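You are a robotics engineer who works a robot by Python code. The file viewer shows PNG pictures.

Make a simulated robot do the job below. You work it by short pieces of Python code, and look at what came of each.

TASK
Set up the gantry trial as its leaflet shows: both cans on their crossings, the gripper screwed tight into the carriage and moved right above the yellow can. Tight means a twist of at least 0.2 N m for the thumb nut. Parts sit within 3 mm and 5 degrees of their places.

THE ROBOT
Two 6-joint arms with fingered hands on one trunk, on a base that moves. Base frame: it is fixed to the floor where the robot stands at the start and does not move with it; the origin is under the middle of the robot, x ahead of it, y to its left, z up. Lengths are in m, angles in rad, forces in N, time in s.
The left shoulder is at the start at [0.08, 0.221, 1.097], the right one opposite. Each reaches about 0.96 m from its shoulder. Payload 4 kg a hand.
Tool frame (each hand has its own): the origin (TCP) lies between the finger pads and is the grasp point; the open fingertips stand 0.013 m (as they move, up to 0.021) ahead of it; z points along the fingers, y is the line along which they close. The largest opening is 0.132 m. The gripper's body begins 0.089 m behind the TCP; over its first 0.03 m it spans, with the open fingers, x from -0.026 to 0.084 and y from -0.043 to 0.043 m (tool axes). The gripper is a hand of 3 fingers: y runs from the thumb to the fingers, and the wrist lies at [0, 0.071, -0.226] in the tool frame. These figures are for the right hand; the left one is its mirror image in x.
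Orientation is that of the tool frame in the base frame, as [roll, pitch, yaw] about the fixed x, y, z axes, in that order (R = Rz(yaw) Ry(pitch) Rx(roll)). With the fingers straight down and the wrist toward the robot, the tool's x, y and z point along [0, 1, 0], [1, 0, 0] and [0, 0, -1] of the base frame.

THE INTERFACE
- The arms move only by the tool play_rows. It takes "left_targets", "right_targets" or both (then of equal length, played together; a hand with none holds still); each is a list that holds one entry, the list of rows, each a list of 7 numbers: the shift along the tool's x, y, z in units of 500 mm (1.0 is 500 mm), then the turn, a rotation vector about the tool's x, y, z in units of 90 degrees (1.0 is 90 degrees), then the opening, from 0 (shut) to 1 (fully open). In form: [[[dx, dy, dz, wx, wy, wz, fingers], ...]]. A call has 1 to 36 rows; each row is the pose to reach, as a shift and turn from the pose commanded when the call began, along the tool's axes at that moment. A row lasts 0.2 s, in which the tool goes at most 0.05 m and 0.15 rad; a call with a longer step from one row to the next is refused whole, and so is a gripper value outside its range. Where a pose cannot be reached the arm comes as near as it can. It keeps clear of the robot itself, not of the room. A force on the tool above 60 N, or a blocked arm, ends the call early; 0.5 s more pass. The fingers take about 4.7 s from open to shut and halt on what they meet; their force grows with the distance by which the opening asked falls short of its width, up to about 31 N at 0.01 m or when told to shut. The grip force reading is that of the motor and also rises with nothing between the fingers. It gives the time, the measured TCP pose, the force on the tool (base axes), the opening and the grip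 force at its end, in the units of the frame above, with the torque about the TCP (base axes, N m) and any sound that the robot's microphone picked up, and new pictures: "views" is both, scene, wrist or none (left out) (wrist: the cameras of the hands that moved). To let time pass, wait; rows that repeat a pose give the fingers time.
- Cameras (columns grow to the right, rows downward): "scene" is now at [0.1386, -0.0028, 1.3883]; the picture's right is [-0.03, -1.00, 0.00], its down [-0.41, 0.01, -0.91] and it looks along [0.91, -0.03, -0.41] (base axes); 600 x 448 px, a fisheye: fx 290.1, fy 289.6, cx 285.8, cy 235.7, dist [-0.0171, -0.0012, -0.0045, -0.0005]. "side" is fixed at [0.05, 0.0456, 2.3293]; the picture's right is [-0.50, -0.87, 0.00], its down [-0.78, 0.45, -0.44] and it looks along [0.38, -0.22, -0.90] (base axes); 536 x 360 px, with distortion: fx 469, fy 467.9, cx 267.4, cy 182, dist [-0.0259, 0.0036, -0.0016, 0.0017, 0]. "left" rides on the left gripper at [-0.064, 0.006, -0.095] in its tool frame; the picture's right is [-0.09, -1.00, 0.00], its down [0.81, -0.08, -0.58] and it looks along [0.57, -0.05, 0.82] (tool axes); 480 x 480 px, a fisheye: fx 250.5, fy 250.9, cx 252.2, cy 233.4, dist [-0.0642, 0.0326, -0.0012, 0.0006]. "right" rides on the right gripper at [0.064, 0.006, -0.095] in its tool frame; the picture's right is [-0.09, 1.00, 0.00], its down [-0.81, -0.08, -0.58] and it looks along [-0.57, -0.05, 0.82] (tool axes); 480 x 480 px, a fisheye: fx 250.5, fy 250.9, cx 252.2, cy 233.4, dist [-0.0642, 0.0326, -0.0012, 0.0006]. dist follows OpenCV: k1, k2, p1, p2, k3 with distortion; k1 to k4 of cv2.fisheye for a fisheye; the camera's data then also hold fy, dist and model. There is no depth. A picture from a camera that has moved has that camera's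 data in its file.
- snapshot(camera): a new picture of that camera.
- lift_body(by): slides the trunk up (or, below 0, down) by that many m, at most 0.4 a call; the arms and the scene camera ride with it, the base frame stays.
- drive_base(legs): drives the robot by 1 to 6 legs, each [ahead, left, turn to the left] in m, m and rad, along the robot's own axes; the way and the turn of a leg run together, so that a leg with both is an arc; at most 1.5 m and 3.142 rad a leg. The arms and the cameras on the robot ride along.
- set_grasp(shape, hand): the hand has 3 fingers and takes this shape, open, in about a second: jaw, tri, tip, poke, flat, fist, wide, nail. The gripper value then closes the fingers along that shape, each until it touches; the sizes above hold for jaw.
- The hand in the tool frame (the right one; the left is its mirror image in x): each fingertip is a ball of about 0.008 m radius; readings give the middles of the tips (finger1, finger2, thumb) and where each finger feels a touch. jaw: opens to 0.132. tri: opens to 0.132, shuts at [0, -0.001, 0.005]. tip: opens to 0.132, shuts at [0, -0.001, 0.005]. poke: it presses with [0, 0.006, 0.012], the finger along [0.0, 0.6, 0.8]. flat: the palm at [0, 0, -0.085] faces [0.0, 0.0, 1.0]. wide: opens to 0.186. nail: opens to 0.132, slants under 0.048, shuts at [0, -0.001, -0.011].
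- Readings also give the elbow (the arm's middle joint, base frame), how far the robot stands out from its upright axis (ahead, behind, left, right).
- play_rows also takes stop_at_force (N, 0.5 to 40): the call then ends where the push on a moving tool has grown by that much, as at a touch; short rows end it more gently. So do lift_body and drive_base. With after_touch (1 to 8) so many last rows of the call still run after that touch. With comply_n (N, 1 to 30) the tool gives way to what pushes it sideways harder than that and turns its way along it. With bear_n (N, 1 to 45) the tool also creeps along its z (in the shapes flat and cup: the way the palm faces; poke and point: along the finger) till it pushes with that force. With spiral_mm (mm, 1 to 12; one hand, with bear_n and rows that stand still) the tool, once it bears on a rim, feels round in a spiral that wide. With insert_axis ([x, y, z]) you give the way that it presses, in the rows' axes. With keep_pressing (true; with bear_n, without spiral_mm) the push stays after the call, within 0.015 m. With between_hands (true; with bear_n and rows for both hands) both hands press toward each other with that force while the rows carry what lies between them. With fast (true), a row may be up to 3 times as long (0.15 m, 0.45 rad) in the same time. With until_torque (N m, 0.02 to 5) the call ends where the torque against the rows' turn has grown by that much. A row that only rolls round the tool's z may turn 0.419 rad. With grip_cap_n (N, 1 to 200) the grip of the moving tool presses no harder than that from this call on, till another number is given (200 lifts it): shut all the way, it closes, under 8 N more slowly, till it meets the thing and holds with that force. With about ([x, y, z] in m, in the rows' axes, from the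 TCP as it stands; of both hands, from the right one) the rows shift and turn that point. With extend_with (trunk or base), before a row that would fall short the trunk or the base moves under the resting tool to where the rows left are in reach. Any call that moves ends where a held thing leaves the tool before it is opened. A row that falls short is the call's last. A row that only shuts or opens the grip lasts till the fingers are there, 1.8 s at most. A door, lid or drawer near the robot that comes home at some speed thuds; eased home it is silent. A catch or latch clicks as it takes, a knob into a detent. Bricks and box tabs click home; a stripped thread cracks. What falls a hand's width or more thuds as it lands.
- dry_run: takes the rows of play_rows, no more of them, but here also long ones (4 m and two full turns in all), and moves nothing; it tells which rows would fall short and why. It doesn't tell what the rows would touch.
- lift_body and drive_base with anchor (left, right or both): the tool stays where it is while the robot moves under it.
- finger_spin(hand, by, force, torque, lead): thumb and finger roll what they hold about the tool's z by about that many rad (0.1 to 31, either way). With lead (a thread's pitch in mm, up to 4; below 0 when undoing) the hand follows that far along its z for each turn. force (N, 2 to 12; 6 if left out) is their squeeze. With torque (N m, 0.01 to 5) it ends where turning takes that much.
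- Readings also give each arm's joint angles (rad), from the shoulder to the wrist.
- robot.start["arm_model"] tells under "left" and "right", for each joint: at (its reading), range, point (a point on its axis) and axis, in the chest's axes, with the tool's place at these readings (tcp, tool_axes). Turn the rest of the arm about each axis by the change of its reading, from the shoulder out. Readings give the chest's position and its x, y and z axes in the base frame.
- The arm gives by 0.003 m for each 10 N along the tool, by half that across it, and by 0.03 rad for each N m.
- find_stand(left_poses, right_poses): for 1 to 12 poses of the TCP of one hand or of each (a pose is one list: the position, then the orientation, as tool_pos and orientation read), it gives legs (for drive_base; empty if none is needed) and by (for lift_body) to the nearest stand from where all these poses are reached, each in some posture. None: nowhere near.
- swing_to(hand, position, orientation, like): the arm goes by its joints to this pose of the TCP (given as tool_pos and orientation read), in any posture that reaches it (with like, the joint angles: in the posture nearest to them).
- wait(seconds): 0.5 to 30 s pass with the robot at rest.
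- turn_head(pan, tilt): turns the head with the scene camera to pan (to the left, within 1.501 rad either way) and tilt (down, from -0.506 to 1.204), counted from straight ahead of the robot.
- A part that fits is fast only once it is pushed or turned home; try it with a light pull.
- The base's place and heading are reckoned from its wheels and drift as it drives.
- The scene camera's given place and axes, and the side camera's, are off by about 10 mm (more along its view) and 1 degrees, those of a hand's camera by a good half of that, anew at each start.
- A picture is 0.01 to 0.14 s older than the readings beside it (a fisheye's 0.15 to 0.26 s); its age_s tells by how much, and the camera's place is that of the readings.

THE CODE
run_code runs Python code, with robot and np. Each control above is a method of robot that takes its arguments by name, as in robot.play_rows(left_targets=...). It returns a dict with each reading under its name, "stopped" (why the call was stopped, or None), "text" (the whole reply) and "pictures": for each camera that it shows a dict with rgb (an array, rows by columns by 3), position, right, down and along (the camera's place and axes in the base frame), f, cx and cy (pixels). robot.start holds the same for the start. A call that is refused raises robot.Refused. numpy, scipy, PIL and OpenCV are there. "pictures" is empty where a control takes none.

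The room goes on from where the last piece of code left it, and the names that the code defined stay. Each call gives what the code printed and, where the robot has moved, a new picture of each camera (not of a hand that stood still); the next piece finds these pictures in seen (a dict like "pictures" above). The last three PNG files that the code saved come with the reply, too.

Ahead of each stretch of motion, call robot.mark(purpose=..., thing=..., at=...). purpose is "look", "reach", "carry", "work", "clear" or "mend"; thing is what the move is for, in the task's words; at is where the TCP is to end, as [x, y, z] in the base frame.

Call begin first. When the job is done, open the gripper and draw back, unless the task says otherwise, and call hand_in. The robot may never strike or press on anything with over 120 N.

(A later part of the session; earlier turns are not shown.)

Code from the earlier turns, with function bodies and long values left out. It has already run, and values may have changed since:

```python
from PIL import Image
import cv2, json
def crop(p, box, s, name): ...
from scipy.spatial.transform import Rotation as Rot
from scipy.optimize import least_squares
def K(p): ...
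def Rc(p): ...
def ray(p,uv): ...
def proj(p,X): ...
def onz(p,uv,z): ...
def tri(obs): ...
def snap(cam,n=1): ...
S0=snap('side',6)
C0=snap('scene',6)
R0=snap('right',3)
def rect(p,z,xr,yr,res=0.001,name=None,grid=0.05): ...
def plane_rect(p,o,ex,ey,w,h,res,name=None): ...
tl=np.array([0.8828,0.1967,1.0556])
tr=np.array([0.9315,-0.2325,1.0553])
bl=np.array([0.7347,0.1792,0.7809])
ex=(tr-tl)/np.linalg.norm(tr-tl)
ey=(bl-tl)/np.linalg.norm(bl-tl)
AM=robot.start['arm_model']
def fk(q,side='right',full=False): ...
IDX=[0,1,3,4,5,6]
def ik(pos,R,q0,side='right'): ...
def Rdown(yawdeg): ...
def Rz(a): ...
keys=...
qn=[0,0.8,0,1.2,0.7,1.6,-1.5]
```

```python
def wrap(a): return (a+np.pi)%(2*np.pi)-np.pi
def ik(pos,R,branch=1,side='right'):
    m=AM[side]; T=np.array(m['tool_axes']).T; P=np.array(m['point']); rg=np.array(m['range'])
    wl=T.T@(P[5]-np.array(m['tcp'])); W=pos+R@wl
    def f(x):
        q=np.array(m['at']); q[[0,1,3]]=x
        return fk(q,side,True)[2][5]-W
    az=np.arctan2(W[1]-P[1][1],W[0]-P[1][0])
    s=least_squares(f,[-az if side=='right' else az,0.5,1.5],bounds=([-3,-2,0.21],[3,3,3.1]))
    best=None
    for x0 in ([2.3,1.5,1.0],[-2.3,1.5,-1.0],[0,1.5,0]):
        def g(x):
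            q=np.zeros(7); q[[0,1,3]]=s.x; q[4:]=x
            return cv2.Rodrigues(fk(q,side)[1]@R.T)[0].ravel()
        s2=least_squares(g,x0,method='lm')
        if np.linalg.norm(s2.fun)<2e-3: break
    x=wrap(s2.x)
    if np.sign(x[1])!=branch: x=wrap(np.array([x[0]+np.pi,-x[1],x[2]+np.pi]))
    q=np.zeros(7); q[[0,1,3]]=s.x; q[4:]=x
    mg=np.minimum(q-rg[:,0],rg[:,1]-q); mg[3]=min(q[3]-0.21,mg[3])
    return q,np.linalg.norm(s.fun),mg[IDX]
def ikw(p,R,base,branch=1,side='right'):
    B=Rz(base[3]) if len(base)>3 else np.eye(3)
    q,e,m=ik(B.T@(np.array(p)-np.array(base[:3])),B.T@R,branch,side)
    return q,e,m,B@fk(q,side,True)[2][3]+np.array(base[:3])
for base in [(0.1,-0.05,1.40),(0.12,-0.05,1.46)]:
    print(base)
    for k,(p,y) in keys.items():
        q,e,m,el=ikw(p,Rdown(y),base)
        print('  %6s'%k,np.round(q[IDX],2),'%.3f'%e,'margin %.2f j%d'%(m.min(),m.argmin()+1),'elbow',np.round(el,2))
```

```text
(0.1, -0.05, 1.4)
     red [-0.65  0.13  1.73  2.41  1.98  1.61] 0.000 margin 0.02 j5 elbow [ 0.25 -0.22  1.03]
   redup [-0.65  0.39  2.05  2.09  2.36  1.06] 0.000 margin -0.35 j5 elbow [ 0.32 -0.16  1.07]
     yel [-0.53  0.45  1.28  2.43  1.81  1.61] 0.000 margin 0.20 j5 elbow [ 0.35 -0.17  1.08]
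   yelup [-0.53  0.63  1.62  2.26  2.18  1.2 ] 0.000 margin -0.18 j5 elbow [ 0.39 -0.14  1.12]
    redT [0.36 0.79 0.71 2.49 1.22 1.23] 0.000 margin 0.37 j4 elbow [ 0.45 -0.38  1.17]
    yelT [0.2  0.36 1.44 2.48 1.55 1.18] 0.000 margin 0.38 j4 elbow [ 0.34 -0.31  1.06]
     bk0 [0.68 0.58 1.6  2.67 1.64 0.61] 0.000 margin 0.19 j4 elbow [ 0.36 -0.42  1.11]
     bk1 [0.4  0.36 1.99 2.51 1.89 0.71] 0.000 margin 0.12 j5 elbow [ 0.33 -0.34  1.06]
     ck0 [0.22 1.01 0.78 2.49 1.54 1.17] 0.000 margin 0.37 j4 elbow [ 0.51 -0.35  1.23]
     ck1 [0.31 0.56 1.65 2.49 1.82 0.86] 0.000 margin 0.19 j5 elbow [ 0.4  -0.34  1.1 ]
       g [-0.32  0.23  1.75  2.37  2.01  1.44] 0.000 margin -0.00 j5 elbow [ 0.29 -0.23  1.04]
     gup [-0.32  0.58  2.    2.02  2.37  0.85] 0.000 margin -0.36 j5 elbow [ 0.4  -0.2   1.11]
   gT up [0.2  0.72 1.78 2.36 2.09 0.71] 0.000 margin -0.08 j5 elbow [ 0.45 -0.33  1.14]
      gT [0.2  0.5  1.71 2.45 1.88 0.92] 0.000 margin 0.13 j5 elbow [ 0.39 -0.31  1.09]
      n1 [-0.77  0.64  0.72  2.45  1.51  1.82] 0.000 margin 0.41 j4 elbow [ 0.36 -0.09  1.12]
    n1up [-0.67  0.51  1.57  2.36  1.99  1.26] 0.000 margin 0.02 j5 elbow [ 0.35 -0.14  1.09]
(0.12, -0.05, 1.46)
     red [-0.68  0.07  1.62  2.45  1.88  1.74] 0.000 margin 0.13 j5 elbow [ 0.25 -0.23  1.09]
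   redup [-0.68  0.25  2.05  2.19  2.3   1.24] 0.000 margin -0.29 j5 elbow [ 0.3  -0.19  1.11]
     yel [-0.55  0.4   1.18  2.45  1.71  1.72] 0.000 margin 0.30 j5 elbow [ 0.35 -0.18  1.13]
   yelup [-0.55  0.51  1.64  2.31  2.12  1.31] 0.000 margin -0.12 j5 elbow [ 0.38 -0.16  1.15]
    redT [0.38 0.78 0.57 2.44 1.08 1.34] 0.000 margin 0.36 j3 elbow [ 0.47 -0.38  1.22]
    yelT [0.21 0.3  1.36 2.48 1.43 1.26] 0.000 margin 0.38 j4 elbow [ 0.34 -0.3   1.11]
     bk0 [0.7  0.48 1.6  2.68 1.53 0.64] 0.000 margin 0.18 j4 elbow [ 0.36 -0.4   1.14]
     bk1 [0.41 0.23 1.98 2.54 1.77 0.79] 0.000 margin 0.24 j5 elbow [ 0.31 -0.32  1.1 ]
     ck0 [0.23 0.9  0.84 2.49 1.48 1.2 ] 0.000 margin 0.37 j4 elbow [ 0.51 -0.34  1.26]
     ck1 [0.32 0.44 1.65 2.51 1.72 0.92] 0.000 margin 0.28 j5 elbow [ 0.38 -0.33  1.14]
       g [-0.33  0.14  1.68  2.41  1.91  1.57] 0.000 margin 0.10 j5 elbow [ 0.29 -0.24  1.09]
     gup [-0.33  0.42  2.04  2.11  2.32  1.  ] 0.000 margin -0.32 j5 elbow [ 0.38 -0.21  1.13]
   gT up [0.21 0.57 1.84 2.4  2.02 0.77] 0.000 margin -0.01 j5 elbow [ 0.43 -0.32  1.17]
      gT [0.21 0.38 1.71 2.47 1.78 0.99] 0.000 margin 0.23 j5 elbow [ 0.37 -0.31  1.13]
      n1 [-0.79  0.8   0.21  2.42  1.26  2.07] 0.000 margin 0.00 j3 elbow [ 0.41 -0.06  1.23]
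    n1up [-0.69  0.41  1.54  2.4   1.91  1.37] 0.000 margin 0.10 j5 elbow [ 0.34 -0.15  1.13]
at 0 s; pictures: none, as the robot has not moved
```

```python
print(onz(C0,[(195,436),(120,425),(60,412),(20,398),(310,427)],0.78))
print(onz(R0,[(335,10),(345,80)],0.78))
crop(C0,(0,330,220,448),5,'a.png')
print(robot.find_stand(right_poses=[list(p)+[np.pi,0,wrap(np.radians(y))] for k,(p,y) in keys.items() if k in ('red','yel','redT','yelT','bk0','ck0','g','gT up','n1')])['text'])
```

```text
[[ 0.4196  0.1886  0.78  ]
 [ 0.4107  0.3801  0.78  ]
 [ 0.3899  0.5753  0.78  ]
 [ 0.3732  0.7536  0.78  ]
 [ 0.4528 -0.0657  0.78  ]]
[[ 0.444   0.0153  0.78  ]
 [ 0.4539 -0.1308  0.78  ]]
legs: [[0.15, 0.075, 0.0], [0.0, 0.0, 0.524]]
by: 0.3
at 0 s; pictures: scene, side, a.png
```

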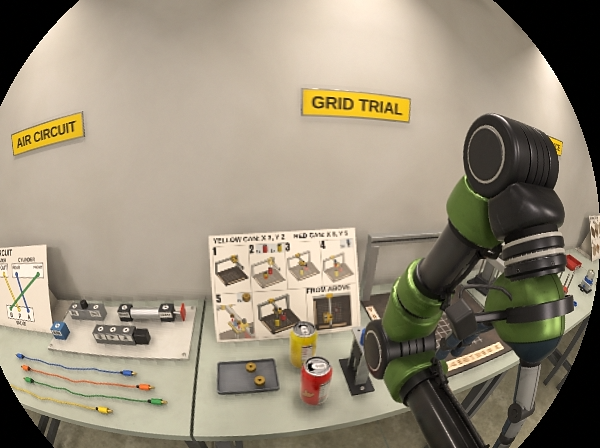

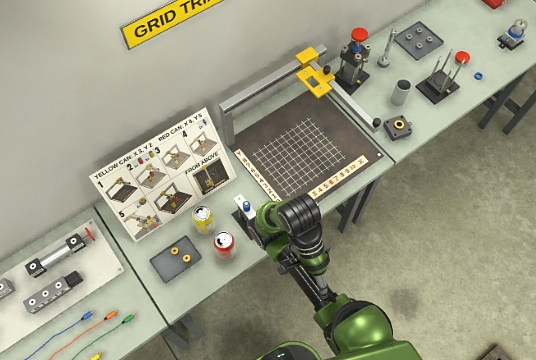

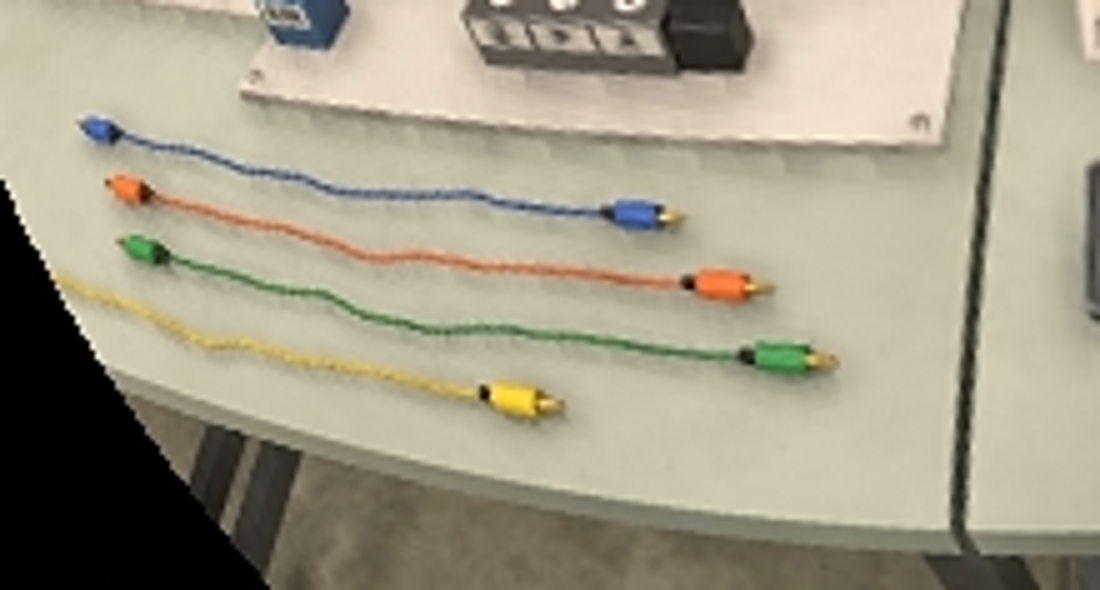

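```python
base=(0.11,-0.04,1.47)
for k,p in {'redpre':(0.542,-0.08,1.0),'red':(0.542,-0.08,0.87),'over':(0.6,-0.2,1.07),'yelup':(0.668,-0.1,1.06),'redT':(0.778,-0.567,0.88),'n1':(0.638,0.075,0.79),'n2':(0.591,0.05,0.79)}.items():
    for y in (186,200,215,230,245):
        q,e,m,el=ikw(p,Rdown(y),base)
        print('  %6s %d'%(k,y),np.round(q[IDX],2),'%.3f'%e,'margin %.2f j%d'%(m.min(),m.argmin()+1),'elbow',np.round(el,2))
q1,e,m,el=ikw((0.542,-0.08,1.0),Rdown(225),base)
q0=np.array(robot.start['right_joint angles'])
for t in np.linspace(0,1,9): print(fk(q0+(q1-q0)*t)[0]+base)
```

```text
redpre 186 [-0.63  0.18  1.85  2.35  2.25  1.65] 0.000 margin -0.24 j5 elbow [ 0.27 -0.2   1.11]
  redpre 200 [-0.64  0.14  1.9   2.34  2.11  1.46] 0.000 margin -0.10 j5 elbow [ 0.26 -0.21  1.1 ]
  redpre 215 [-0.65  0.09  1.96  2.38  1.96  1.27] 0.000 margin 0.05 j5 elbow [ 0.25 -0.22  1.1 ]
  redpre 230 [-0.65  0.05  2.01  2.44  1.81  1.08] 0.000 margin 0.20 j5 elbow [ 0.23 -0.23  1.1 ]
  redpre 245 [-0.63  0.    2.06  2.54  1.66  0.88] 0.000 margin 0.32 j4 elbow [ 0.22 -0.24  1.1 ]
     red 186 [-0.63  0.12  1.54  2.49  1.97  1.93] 0.000 margin 0.04 j5 elbow [ 0.26 -0.21  1.1 ]
     red 200 [-0.64  0.08  1.59  2.45  1.84  1.74] 0.000 margin 0.17 j5 elbow [ 0.24 -0.22  1.1 ]
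     red 215 [-0.65  0.03  1.65  2.44  1.68  1.53] 0.000 margin 0.33 j5 elbow [ 0.23 -0.23  1.1 ]
     red 230 [-0.65 -0.02  1.7   2.46  1.51  1.33] 0.000 margin 0.40 j4 elbow [ 0.21 -0.24  1.09]
     red 245 [-0.63 -0.06  1.75  2.53  1.35  1.1 ] 0.000 margin 0.33 j4 elbow [ 0.2  -0.25  1.09]
    over 186 [-0.31  0.25  1.97  2.27  2.18  1.24] 0.000 margin -0.17 j5 elbow [ 0.31 -0.22  1.12]
    over 200 [-0.32  0.21  2.03  2.33  2.05  1.08] 0.000 margin -0.04 j5 elbow [ 0.3  -0.22  1.11]
    over 215 [-0.31  0.17  2.09  2.43  1.92  0.9 ] 0.000 margin 0.09 j5 elbow [ 0.29 -0.23  1.11]
    over 230 [-0.29  0.13  2.14  2.56  1.8   0.71] 0.000 margin 0.21 j5 elbow [ 0.27 -0.24  1.1 ]
    over 245 [-0.26  0.1   2.18  2.72  1.7   0.51] 0.000 margin 0.15 j4 elbow [ 0.26 -0.24  1.1 ]
   yelup 186 [-0.46  0.48  1.59  2.33  2.17  1.48] 0.000 margin -0.16 j5 elbow [ 0.37 -0.17  1.16]
   yelup 200 [-0.46  0.44  1.65  2.35  2.03  1.29] 0.000 margin -0.03 j5 elbow [ 0.36 -0.17  1.15]
   yelup 215 [-0.46  0.39  1.73  2.41  1.9   1.1 ] 0.000 margin 0.11 j5 elbow [ 0.35 -0.18  1.14]
   yelup 230 [-0.45  0.35  1.79  2.5   1.77  0.9 ] 0.000 margin 0.24 j5 elbow [ 0.34 -0.19  1.13]
   yelup 245 [-0.43  0.32  1.85  2.63  1.65  0.69] 0.000 margin 0.23 j4 elbow [ 0.33 -0.2   1.13]
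    redT 186 [0.38 0.94 0.21 2.37 0.95 1.48] 0.006 margin 0.00 j3 elbow [ 0.49 -0.38  1.28]
    redT 200 [0.4  0.8  0.48 2.49 0.88 1.14] 0.000 margin 0.27 j3 elbow [ 0.46 -0.38  1.24]
    redT 215 [0.42 0.72 0.64 2.66 0.8  0.77] 0.000 margin 0.20 j4 elbow [ 0.44 -0.37  1.21]
    redT 230 [0.45 0.68 0.71 2.9  0.73 0.37] 0.000 margin -0.04 j4 elbow [ 0.43 -0.38  1.2 ]
    redT 245 [ 0.48  0.67  0.73 -3.1   0.71 -0.07] 0.000 margin -0.23 j4 elbow [ 0.42 -0.38  1.2 ]
      n1 186 [-0.74  0.82  0.21  2.6   1.51  2.38] 0.032 margin 0.00 j3 elbow [ 0.41 -0.06  1.24]
      n1 200 [-0.76  0.81  0.21  2.5   1.39  2.22] 0.021 margin 0.00 j3 elbow [ 0.4  -0.06  1.24]
      n1 215 [-0.77  0.79  0.21  2.41  1.24  2.06] 0.007 margin 0.00 j3 elbow [ 0.4  -0.06  1.23]
      n1 230 [-0.77  0.64  0.5   2.38  1.18  1.78] 0.000 margin 0.29 j3 elbow [ 0.37 -0.08  1.19]
      n1 245 [-0.76  0.53  0.7   2.39  1.07  1.51] 0.000 margin 0.47 j4 elbow [ 0.35 -0.11  1.17]
      n2 186 [-0.77  0.64  0.51  2.61  1.61  2.34] 0.000 margin 0.25 j4 elbow [ 0.37 -0.09  1.19]
      n2 200 [-0.78  0.54  0.67  2.52  1.56  2.12] 0.000 margin 0.34 j4 elbow [ 0.35 -0.1   1.17]
      n2 215 [-0.8   0.46  0.81  2.45  1.46  1.9 ] 0.000 margin 0.41 j4 elbow [ 0.33 -0.12  1.15]
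      n2 230 [-0.8   0.39  0.93  2.42  1.33  1.68] 0.000 margin 0.44 j4 elbow [ 0.31 -0.13  1.14]
      n2 245 [-0.79  0.32  1.03  2.43  1.18  1.45] 0.000 margin 0.43 j4 elbow [ 0.3  -0.15  1.13]
[ 0.3805 -0.2398  1.529 ]
[ 0.4023 -0.2851  1.5069]
[ 0.4498 -0.3176  1.4839]
[ 0.515  -0.3266  1.4479]
[ 0.5819 -0.3069  1.3902]
[ 0.6311 -0.261   1.3083]
[ 0.6456 -0.1986  1.2077]
[ 0.6158 -0.1336  1.1   ]
[ 0.542  -0.08    0.9999]
at 0 s; pictures: none, as the robot has not moved
```

```python
robot.mark(purpose='reach',thing='red can',at=[0.542,-0.08,0.87])
def show(r,extra=()):
    global last
    last=r
    for k in ('stopped','time_s','right_tool_pos','right_orientation','right_ft_force','right_moment','right_width','right_grip_force','right_fingertips','right_joint angles','chest position')+tuple(extra):
        if k in r: print(k,r[k])
    for k in r:
        if k not in robot.start and k not in extra: print('**',k,r[k])
r=robot.lift_body(by=0.36); show(r,('left_tool_pos','left_ft_force'))
if not r['stopped']:
    r=robot.drive_base(legs=[[0.12,-0.04,0.0]]); show(r,('robot x, y, heading','left_tool_pos','left_ft_force','chest axes'))
    r=robot.turn_head(pan=-0.4,tilt=0.95)
```

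```text
stopped None
time_s 5.2
right_tool_pos [0.2749, -0.1986, 1.5144]
right_orientation [-3.138, -0.001, 1.57]
right_ft_force [-0.2, 0.2, -0.5]
right_moment [-0.01, 0.0, 0.0]
right_width 0.1319
right_grip_force 0.0
right_fingertips [[0.0123, 0.0742, 0.0037], [-0.0122, 0.0743, 0.0057], [0.0005, -0.0754, 0.0038]]
right_joint angles [-0.08, 1.36, 0.0, 2.22, -0.058, 2.005, 0.038]
chest position [0.0013, 0.0006, 1.456]
left_tool_pos [0.2821, 0.4273, 0.9118]
left_ft_force [-0.2, 0.5, -0.1]
stopped None
time_s 7.5
right_tool_pos [0.3965, -0.2383, 1.5139]
right_orientation [-3.138, -0.001, 1.57]
right_ft_force [0.0, 0.2, -0.4]
right_moment [-0.01, 0.01, -0.01]
right_width 0.1319
right_grip_force 0.0
right_fingertips [[0.0123, 0.0742, 0.0037], [-0.0122, 0.0743, 0.0057], [0.0005, -0.0754, 0.0038]]
right_joint angles [-0.08, 1.36, 0.0, 2.218, -0.058, 2.005, 0.037]
chest position [0.1228, -0.0389, 1.4564]
robot x, y, heading [0.1224, -0.0397, 0.003]
left_tool_pos [0.4029, 0.3885, 0.9123]
left_ft_force [0.7, -1.0, 0.5]
chest axes [[1.0, 0.0007, -0.0014], [-0.0007, 1.0, -0.0004], [0.0014, 0.0004, 1.0]]
at 9 s; pictures: scene, right, left, side
```

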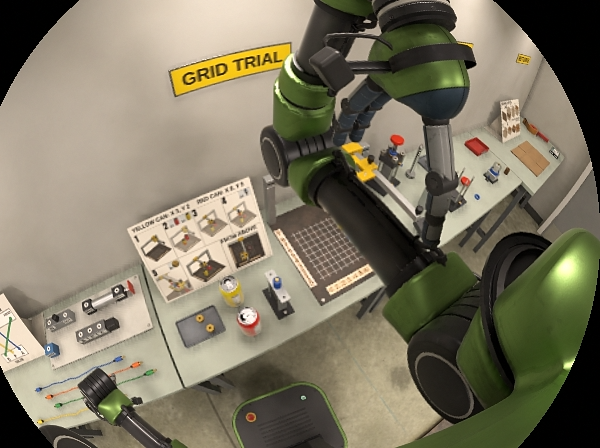

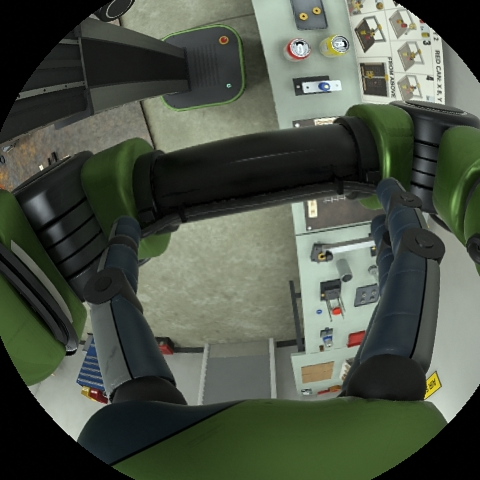

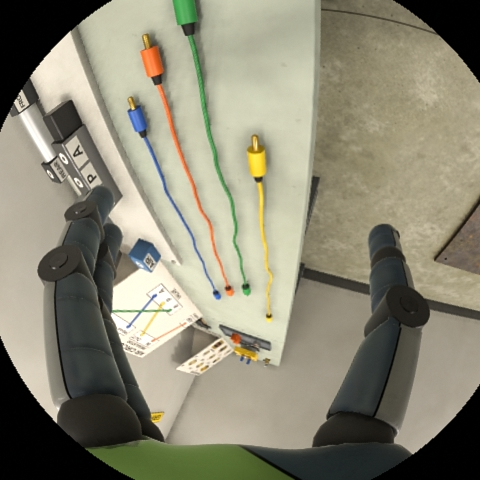

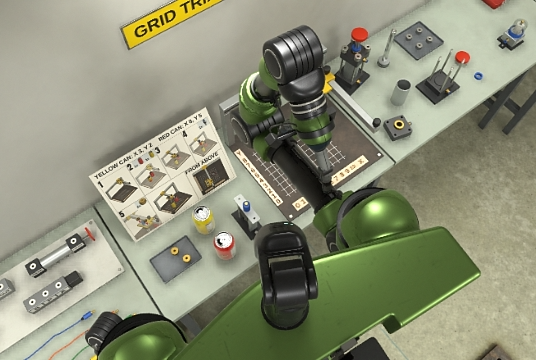

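```python
C1=snap('scene',3); R1=snap('right',3); S1=snap('side',3)
print(tri([(C1,(247.5,316)),(R1,(300.5,44.5)),(R0,(421,57))]))
def chest(): 
    return tuple(last['chest position'])
def eul(y): return [np.pi,0,float(wrap(np.radians(y)))]
p=(0.543,-0.078,0.99)
q1,e,m,el=ikw(p,Rdown(217),chest()); print(q1,m)
r=robot.swing_to(hand='right',position=list(p),orientation=eul(217),like=[float(v) for v in q1]); show(r)
```

```text
(array([ 0.5355, -0.0753,  0.912 ]), [array([-1.9, -1. ]), array([-1.4,  1.8]), array([-0.2, -1. ])])
[-0.6726  0.0693  0.      1.999   2.3739  1.9627  1.2523] [1.1949 1.2212 0.5667 0.4884 0.0444 1.7496]
stopped None
time_s 13.4
right_tool_pos [0.5436, -0.0782, 0.9893]
right_orientation [3.139, -0.001, -2.495]
right_ft_force [0.2, 1.0, 0.4]
right_moment [0.06, 0.02, 0.01]
right_width 0.1319
right_grip_force 0.1
right_fingertips [[0.0123, 0.0742, 0.0037], [-0.0122, 0.0743, 0.0057], [0.0005, -0.0754, 0.0038]]
right_joint angles [-0.675, 0.068, 0.0, 2.005, 2.372, 1.967, 1.251]
chest position [0.1229, -0.0395, 1.4553]
at 13 s; pictures: scene, right, side
```

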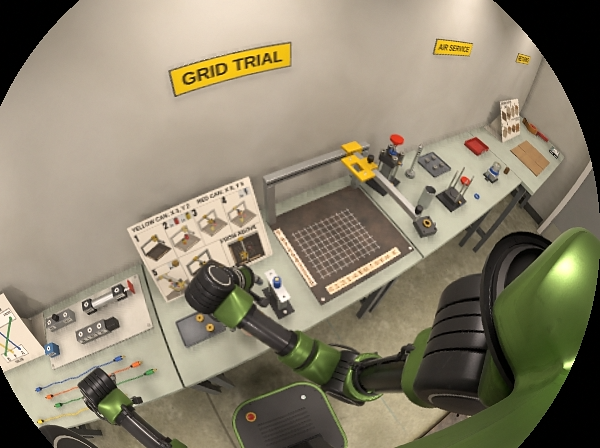

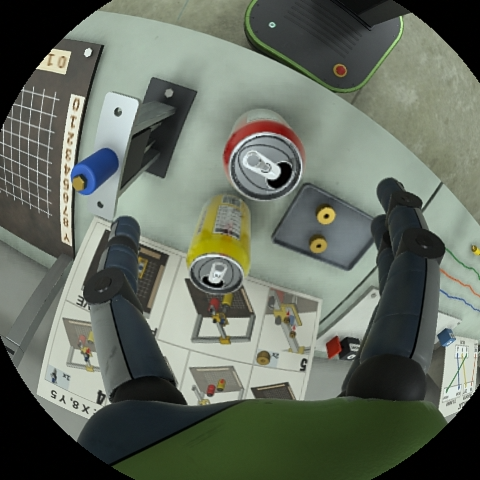

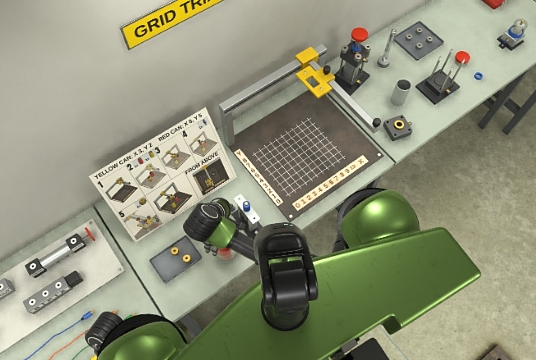

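```python
def hs(n=3):
    p=snap('right',n); p['tp']=np.array(last['right_tool_pos']); p['tR']=Rot.from_euler('xyz',last['right_orientation']).as_matrix(); p['tips']=np.array(last['right_fingertips']); return p
H1=hs(4); C2=snap('scene',3); S2=snap('side',3)
plane_rect(H1,tl-0.02*ex-0.02*ey,ex,ey,0.48,0.35,0.0004,'a.png')
def zoom(p,box,s,name,pts=None,step=10):
    im=Image.fromarray(p['rgb']).crop(box); im=np.array(im.resize((int(im.width*s),int(im.height*s)),Image.BICUBIC))
    for u in range(-(-box[0]//step)*step,box[2],step):
        c=int((u-box[0]+.5)*s); cv2.line(im,(c,0),(c,8),(0,255,255),1); cv2.putText(im,str(u),(c-12,20),0,0.38,(0,255,255),1)
    for v in range(-(-box[1]//step)*step,box[3],step):
        c=int((v-box[1]+.5)*s); cv2.line(im,(0,c),(8,c),(0,255,255),1); cv2.putText(im,str(v),(10,c+4),0,0.38,(0,255,255),1)
    if pts is not None:
        for u,v in pts:
            if np.isfinite(u) and abs(u)<5000 and abs(v)<5000: cv2.circle(im,(int(round((u-box[0]+.5)*s-.5)),int(round((v-box[1]+.5)*s-.5))),1,(255,0,255),-1)
    Image.fromarray(im).save(name)
def uz(box,s,*pts): return [(box[0]+(u+.5)/s-.5,box[1]+(v+.5)/s-.5) for u,v in pts]
zoom(H1,(50,60,210,230),6,'b.png')
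zoom(H1,(180,95,350,305),5,'c.png')
```

```text
at 13 s; pictures: a.png, b.png, c.png
```

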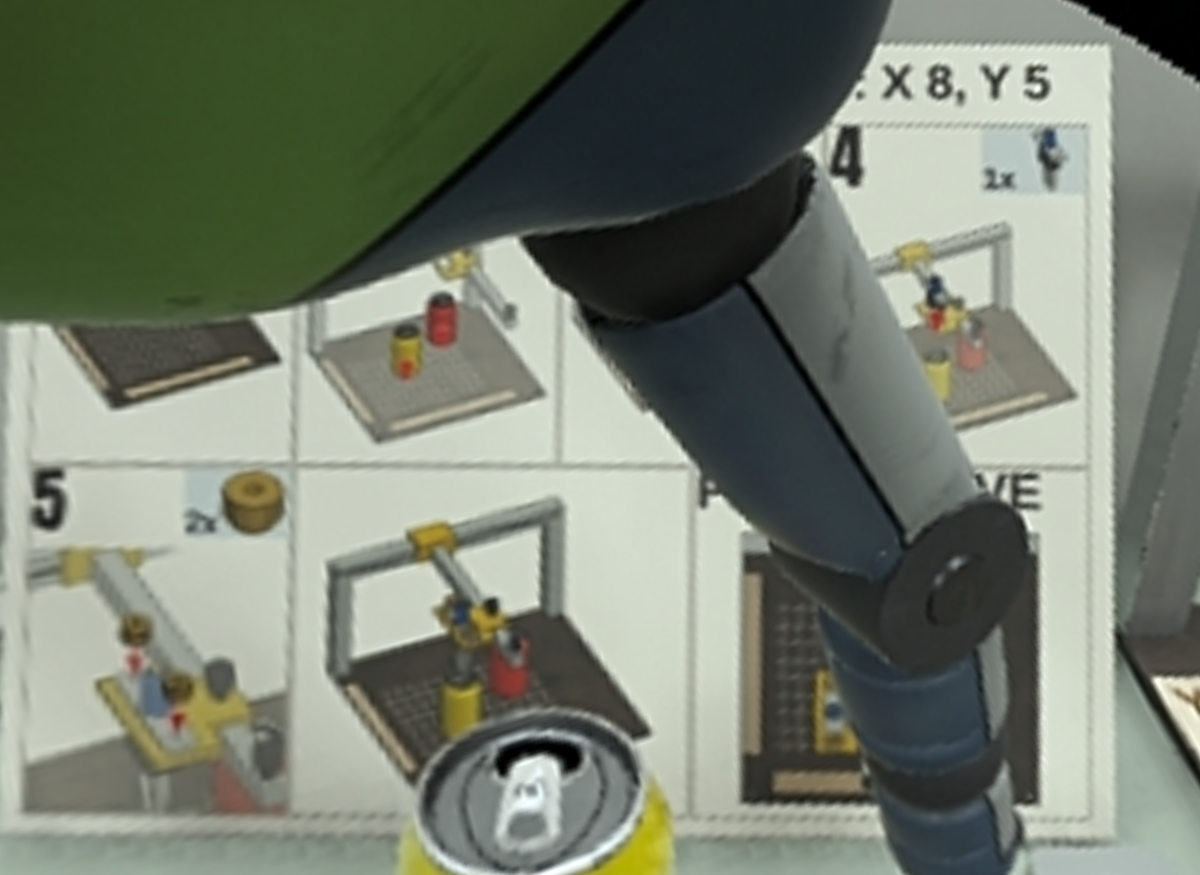

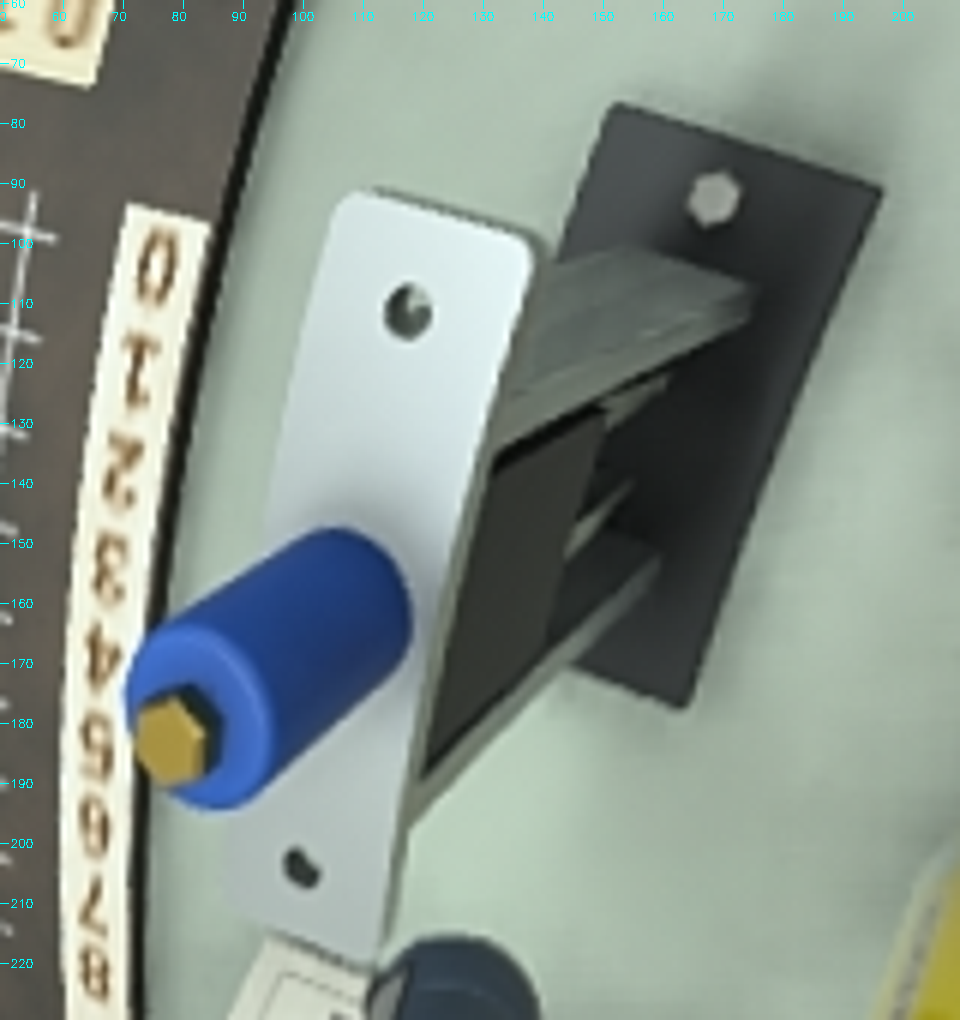

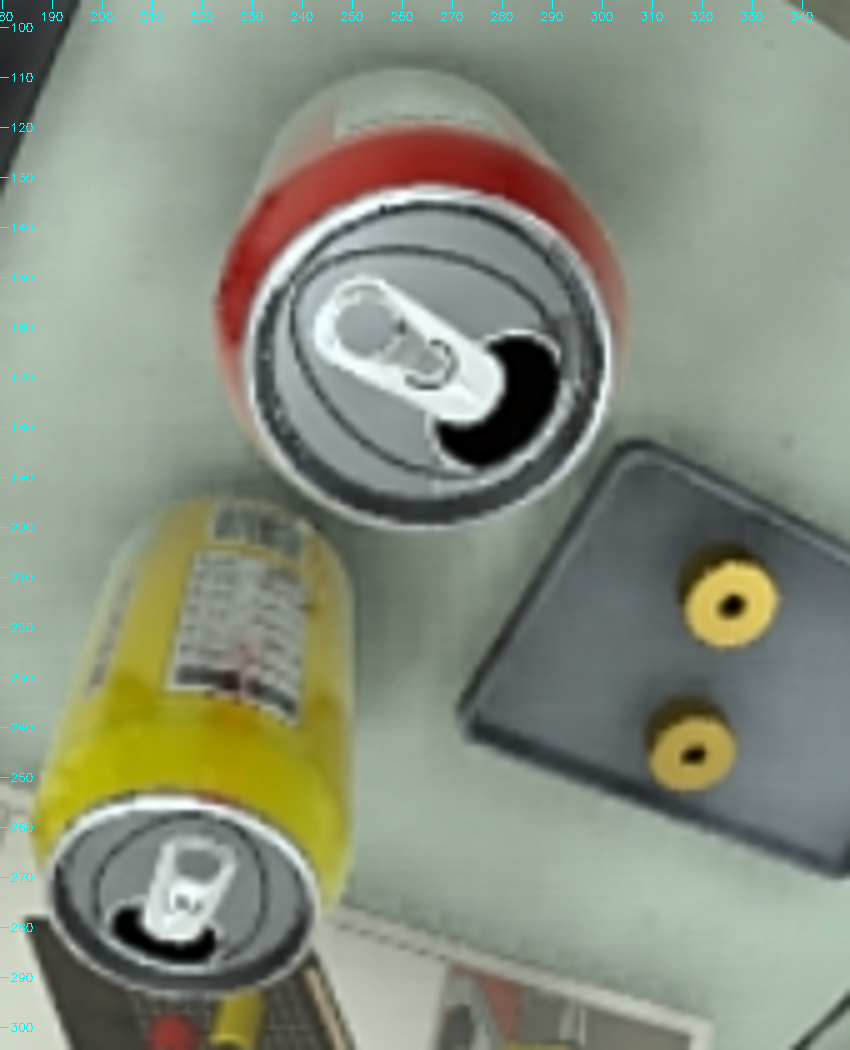

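```python
from scipy.ndimage import map_coordinates, gaussian_filter
def gpt(G,i,j):
    i=np.atleast_1d(i).astype(float); j=np.atleast_1d(j).astype(float); a=G[3]; s=G[4]
    return np.c_[G[0]+s*(i*np.sin(a)+j*np.cos(a)),G[1]+s*(-i*np.cos(a)+j*np.sin(a)),np.full(len(i),G[2])]
def samp(g,uv): return map_coordinates(g,[uv[:,1],uv[:,0]],order=1,mode='nearest')
def grid_init(p,known,z=0.785):
    ij=np.array([k for k,_ in known],float); uv=np.array([u for _,u in known],float)
    s=least_squares(lambda x:(proj(p,gpt([x[0],x[1],z,x[2],x[3]],ij[:,0],ij[:,1]))-uv).ravel(),[0.626,-0.373,0.113,0.026])
    return np.array([s.x[0],s.x[1],z,s.x[2],s.x[3]])
def grid_detect(p,G,thr=0.75,sig=1.6,rng=7):
    N=24; a=np.arange(-N,11*N+1)/N; b=np.arange(-N,9*N+1)/N
    B,A=np.meshgrid(b,a,indexing='ij')
    uv=proj(p,gpt(G,A.ravel(),B.ravel())).reshape(A.shape+(2,)).astype(np.float32)
    g=cv2.remap(p['rgb'].astype(np.float32).min(2),uv[...,0],uv[...,1],cv2.INTER_CUBIC)
    h=8; t=np.arange(-h,h+1); l=np.exp(-t**2/2/sig**2); T=np.maximum(l[:,None],l[None,:]).astype(np.float32)
    M=cv2.matchTemplate(g,T,cv2.TM_CCOEFF_NORMED); out=[]
    for i in range(11):
        for j in range(9):
            cx=(i+1)*N-h; cy=(j+1)*N-h; w=M[cy-rng:cy+rng+1,cx-rng:cx+rng+1]
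            y,x=np.unravel_index(w.argmax(),w.shape)
            if w[y,x]<thr or min(x,y)==0 or max(x,y)==2*rng: continue
            dx=.5*(w[y,x-1]-w[y,x+1])/(w[y,x-1]-2*w[y,x]+w[y,x+1]); dy=.5*(w[y-1,x]-w[y+1,x])/(w[y-1,x]-2*w[y,x]+w[y+1,x])
            u=proj(p,gpt(G,i+(x+dx-rng)/N,j+(y+dy-rng)/N))[0]
            out.append((i,j,u[0],u[1]))
    return np.array(out).reshape(-1,4)
Gs=grid_init(S2,[((0,0),(288,194.3)),((10,0),(343,157.2)),((0,8),(254,154)),((10,8),(308.6,118.6))]); print(Gs)
Gc=grid_init(C2,[((0,0),(317.5,278)),((10,0),(378,246.5)),((0,8),(291,233)),((10,8),(349,208.5))]); print(Gc)
Gh=grid_init(H1,[((0,0),(54.5,98.3)),((0,1),(51.5,115)),((0,2),(49.5,131.5))]); print(Gh)
dS=grid_detect(S2,Gs,0.6,2); dC=grid_detect(C2,Gc,0.6,2); dH=grid_detect(H1,Gh,0.7,1.2)
print(len(dS),len(dC),len(dH))
zoom(S2,(220,30,400,230),5,'a.png',dS[:,2:]); zoom(C2,(255,130,435,330),5,'b.png',dC[:,2:]); zoom(H1,(0,30,130,240),5,'c.png',dH[:,2:])
```

```text
[ 0.6268 -0.3727  0.785   0.1115  0.0263]
[ 0.6206 -0.3615  0.785   0.067   0.0275]
[ 0.616  -0.3705  0.785   0.0882  0.027 ]
99 63 48
at 13 s; pictures: a.png, b.png, c.png
```

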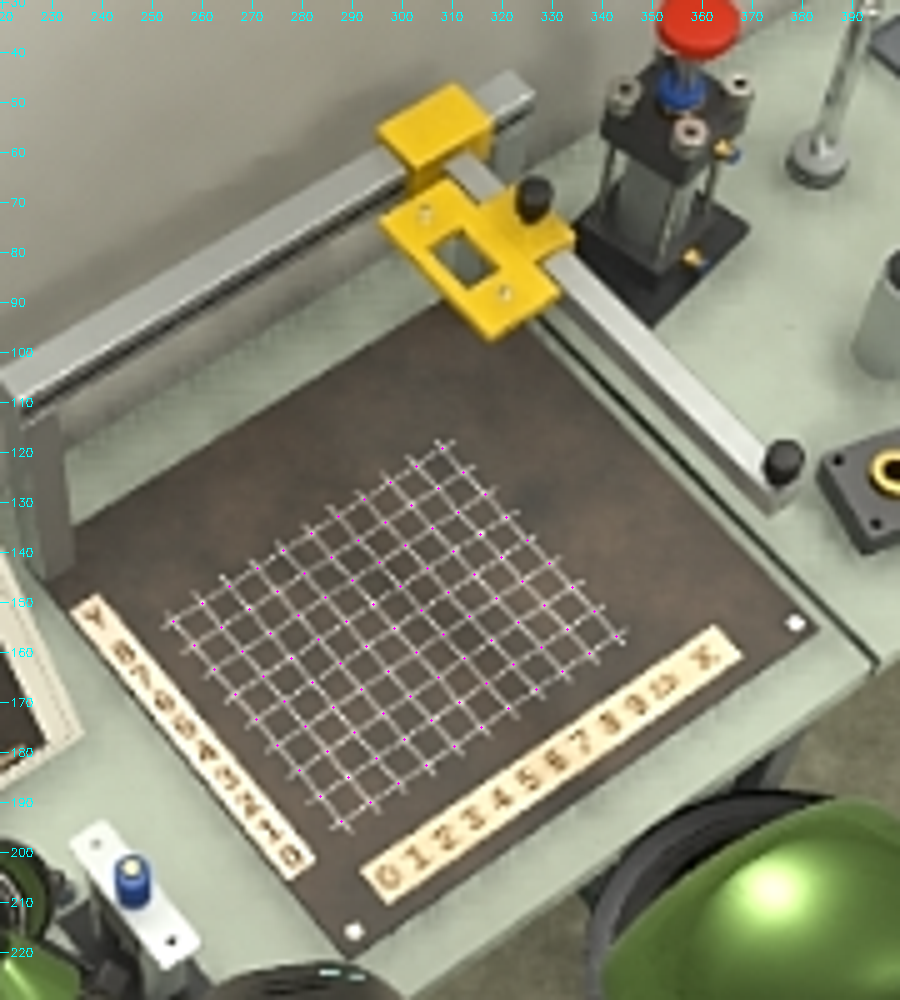

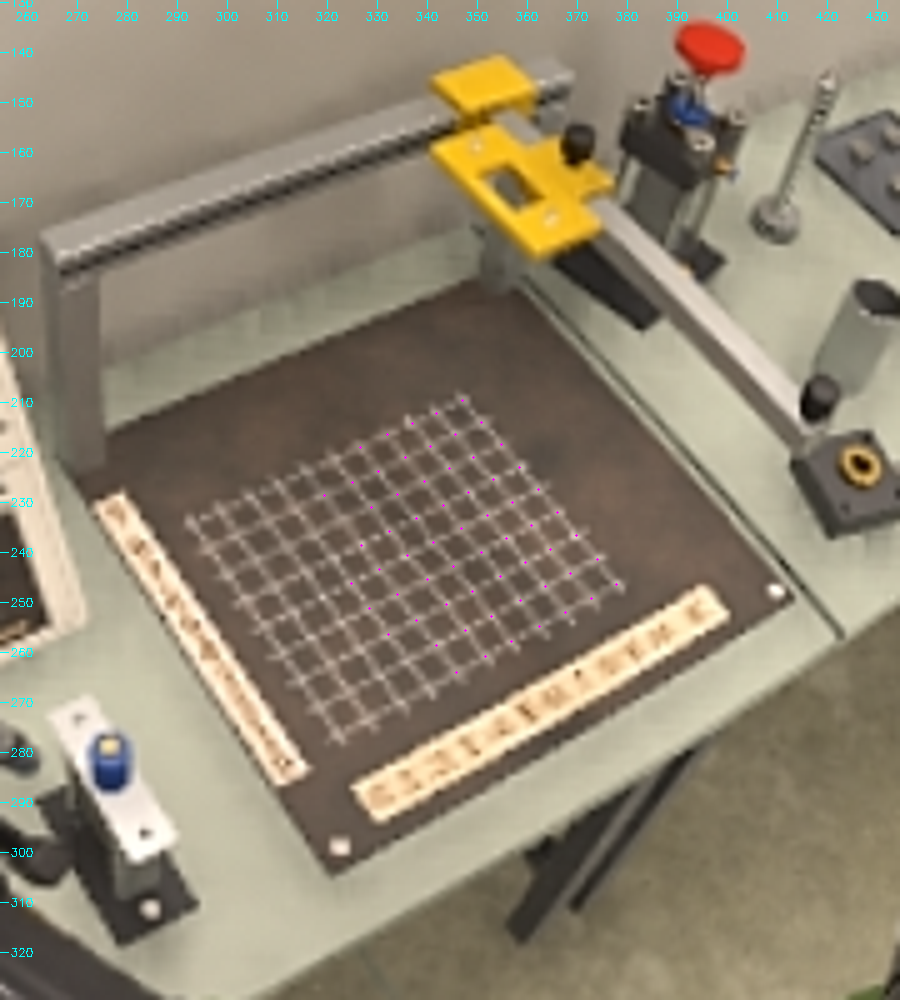

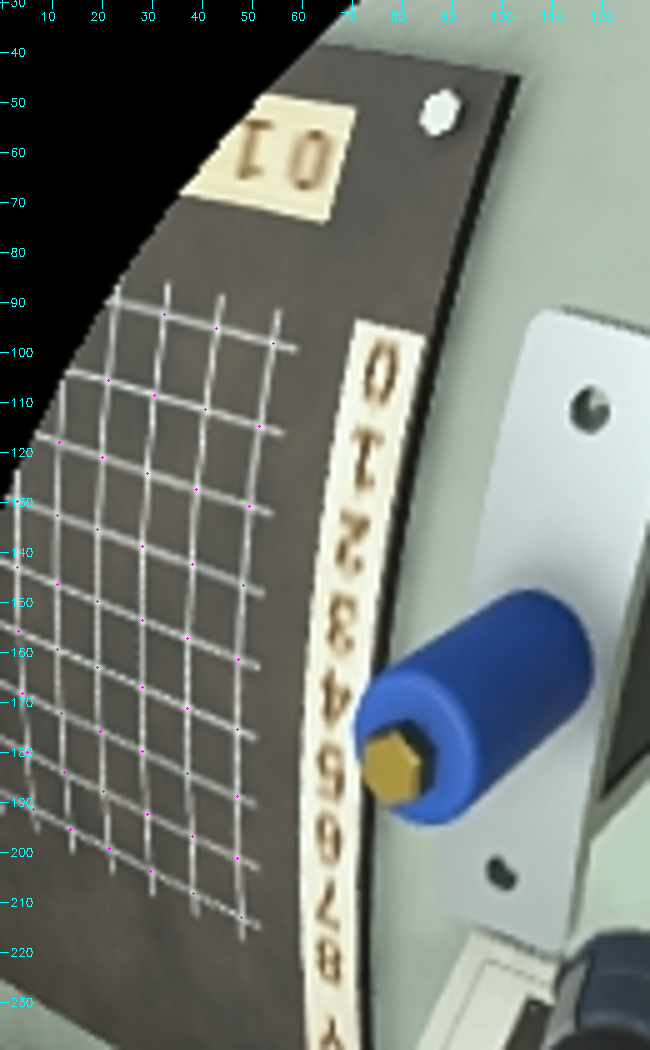

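```python
Gc=grid_init(C2,[((0,0),(322,276.3)),((10,0),(378,246.5)),((0,8),(293,234)),((10,8),(347,209.5))]); print(Gc)
dC=grid_detect(C2,Gc,0.6,2); print(len(dC))
zoom(R1,(275,0,375,135),8,'a.png')
def sph(p,c,r,n=40):
    d=c-np.array(p['position']); L=np.linalg.norm(d); d/=L; a=np.cross(d,[0,0,1.]); a/=np.linalg.norm(a); b=np.cross(d,a); t=np.linspace(0,2*np.pi,n)
    return proj(p,c-d*r*r/L+r*np.sqrt(1-r*r/L/L)*(np.outer(np.cos(t),a)+np.outer(np.sin(t),b)))
pts=np.vstack([sph(H1,H1['tp']+H1['tR']@t,0.008) for t in H1['tips']])
zoom(H1,(90,195,160,275),7,'t1.png',pts); zoom(H1,(355,165,435,245),7,'t2.png',pts)
def hcat(names,out):
    ims=[Image.open(n).copy() for n in names]; W=sum(i.width for i in ims); Hh=max(i.height for i in ims); o=Image.new('RGB',(W,Hh)); x=0
    for i in ims: o.paste(i,(x,0)); x+=i.width
    import os
    for n in names: os.remove(n)
    o.save(out)
hcat(['t1.png','t2.png'],'b.png')
zoom(C1,(170,265,310,350),7,'c.png')
for p in (H1,):
    print(p['tR'].T@(p['position']-p['tp']), p['tR'].T@Rc(p))
```

```text
[ 0.6186 -0.3747  0.785   0.1032  0.0264]
99
[ 0.0633  0.0057 -0.0963] [[-0.0919 -0.8151 -0.5721]
 [ 0.9958 -0.075  -0.0531]
 [ 0.0003 -0.5745  0.8185]]
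at 13 s; pictures: a.png, b.png, c.png
```

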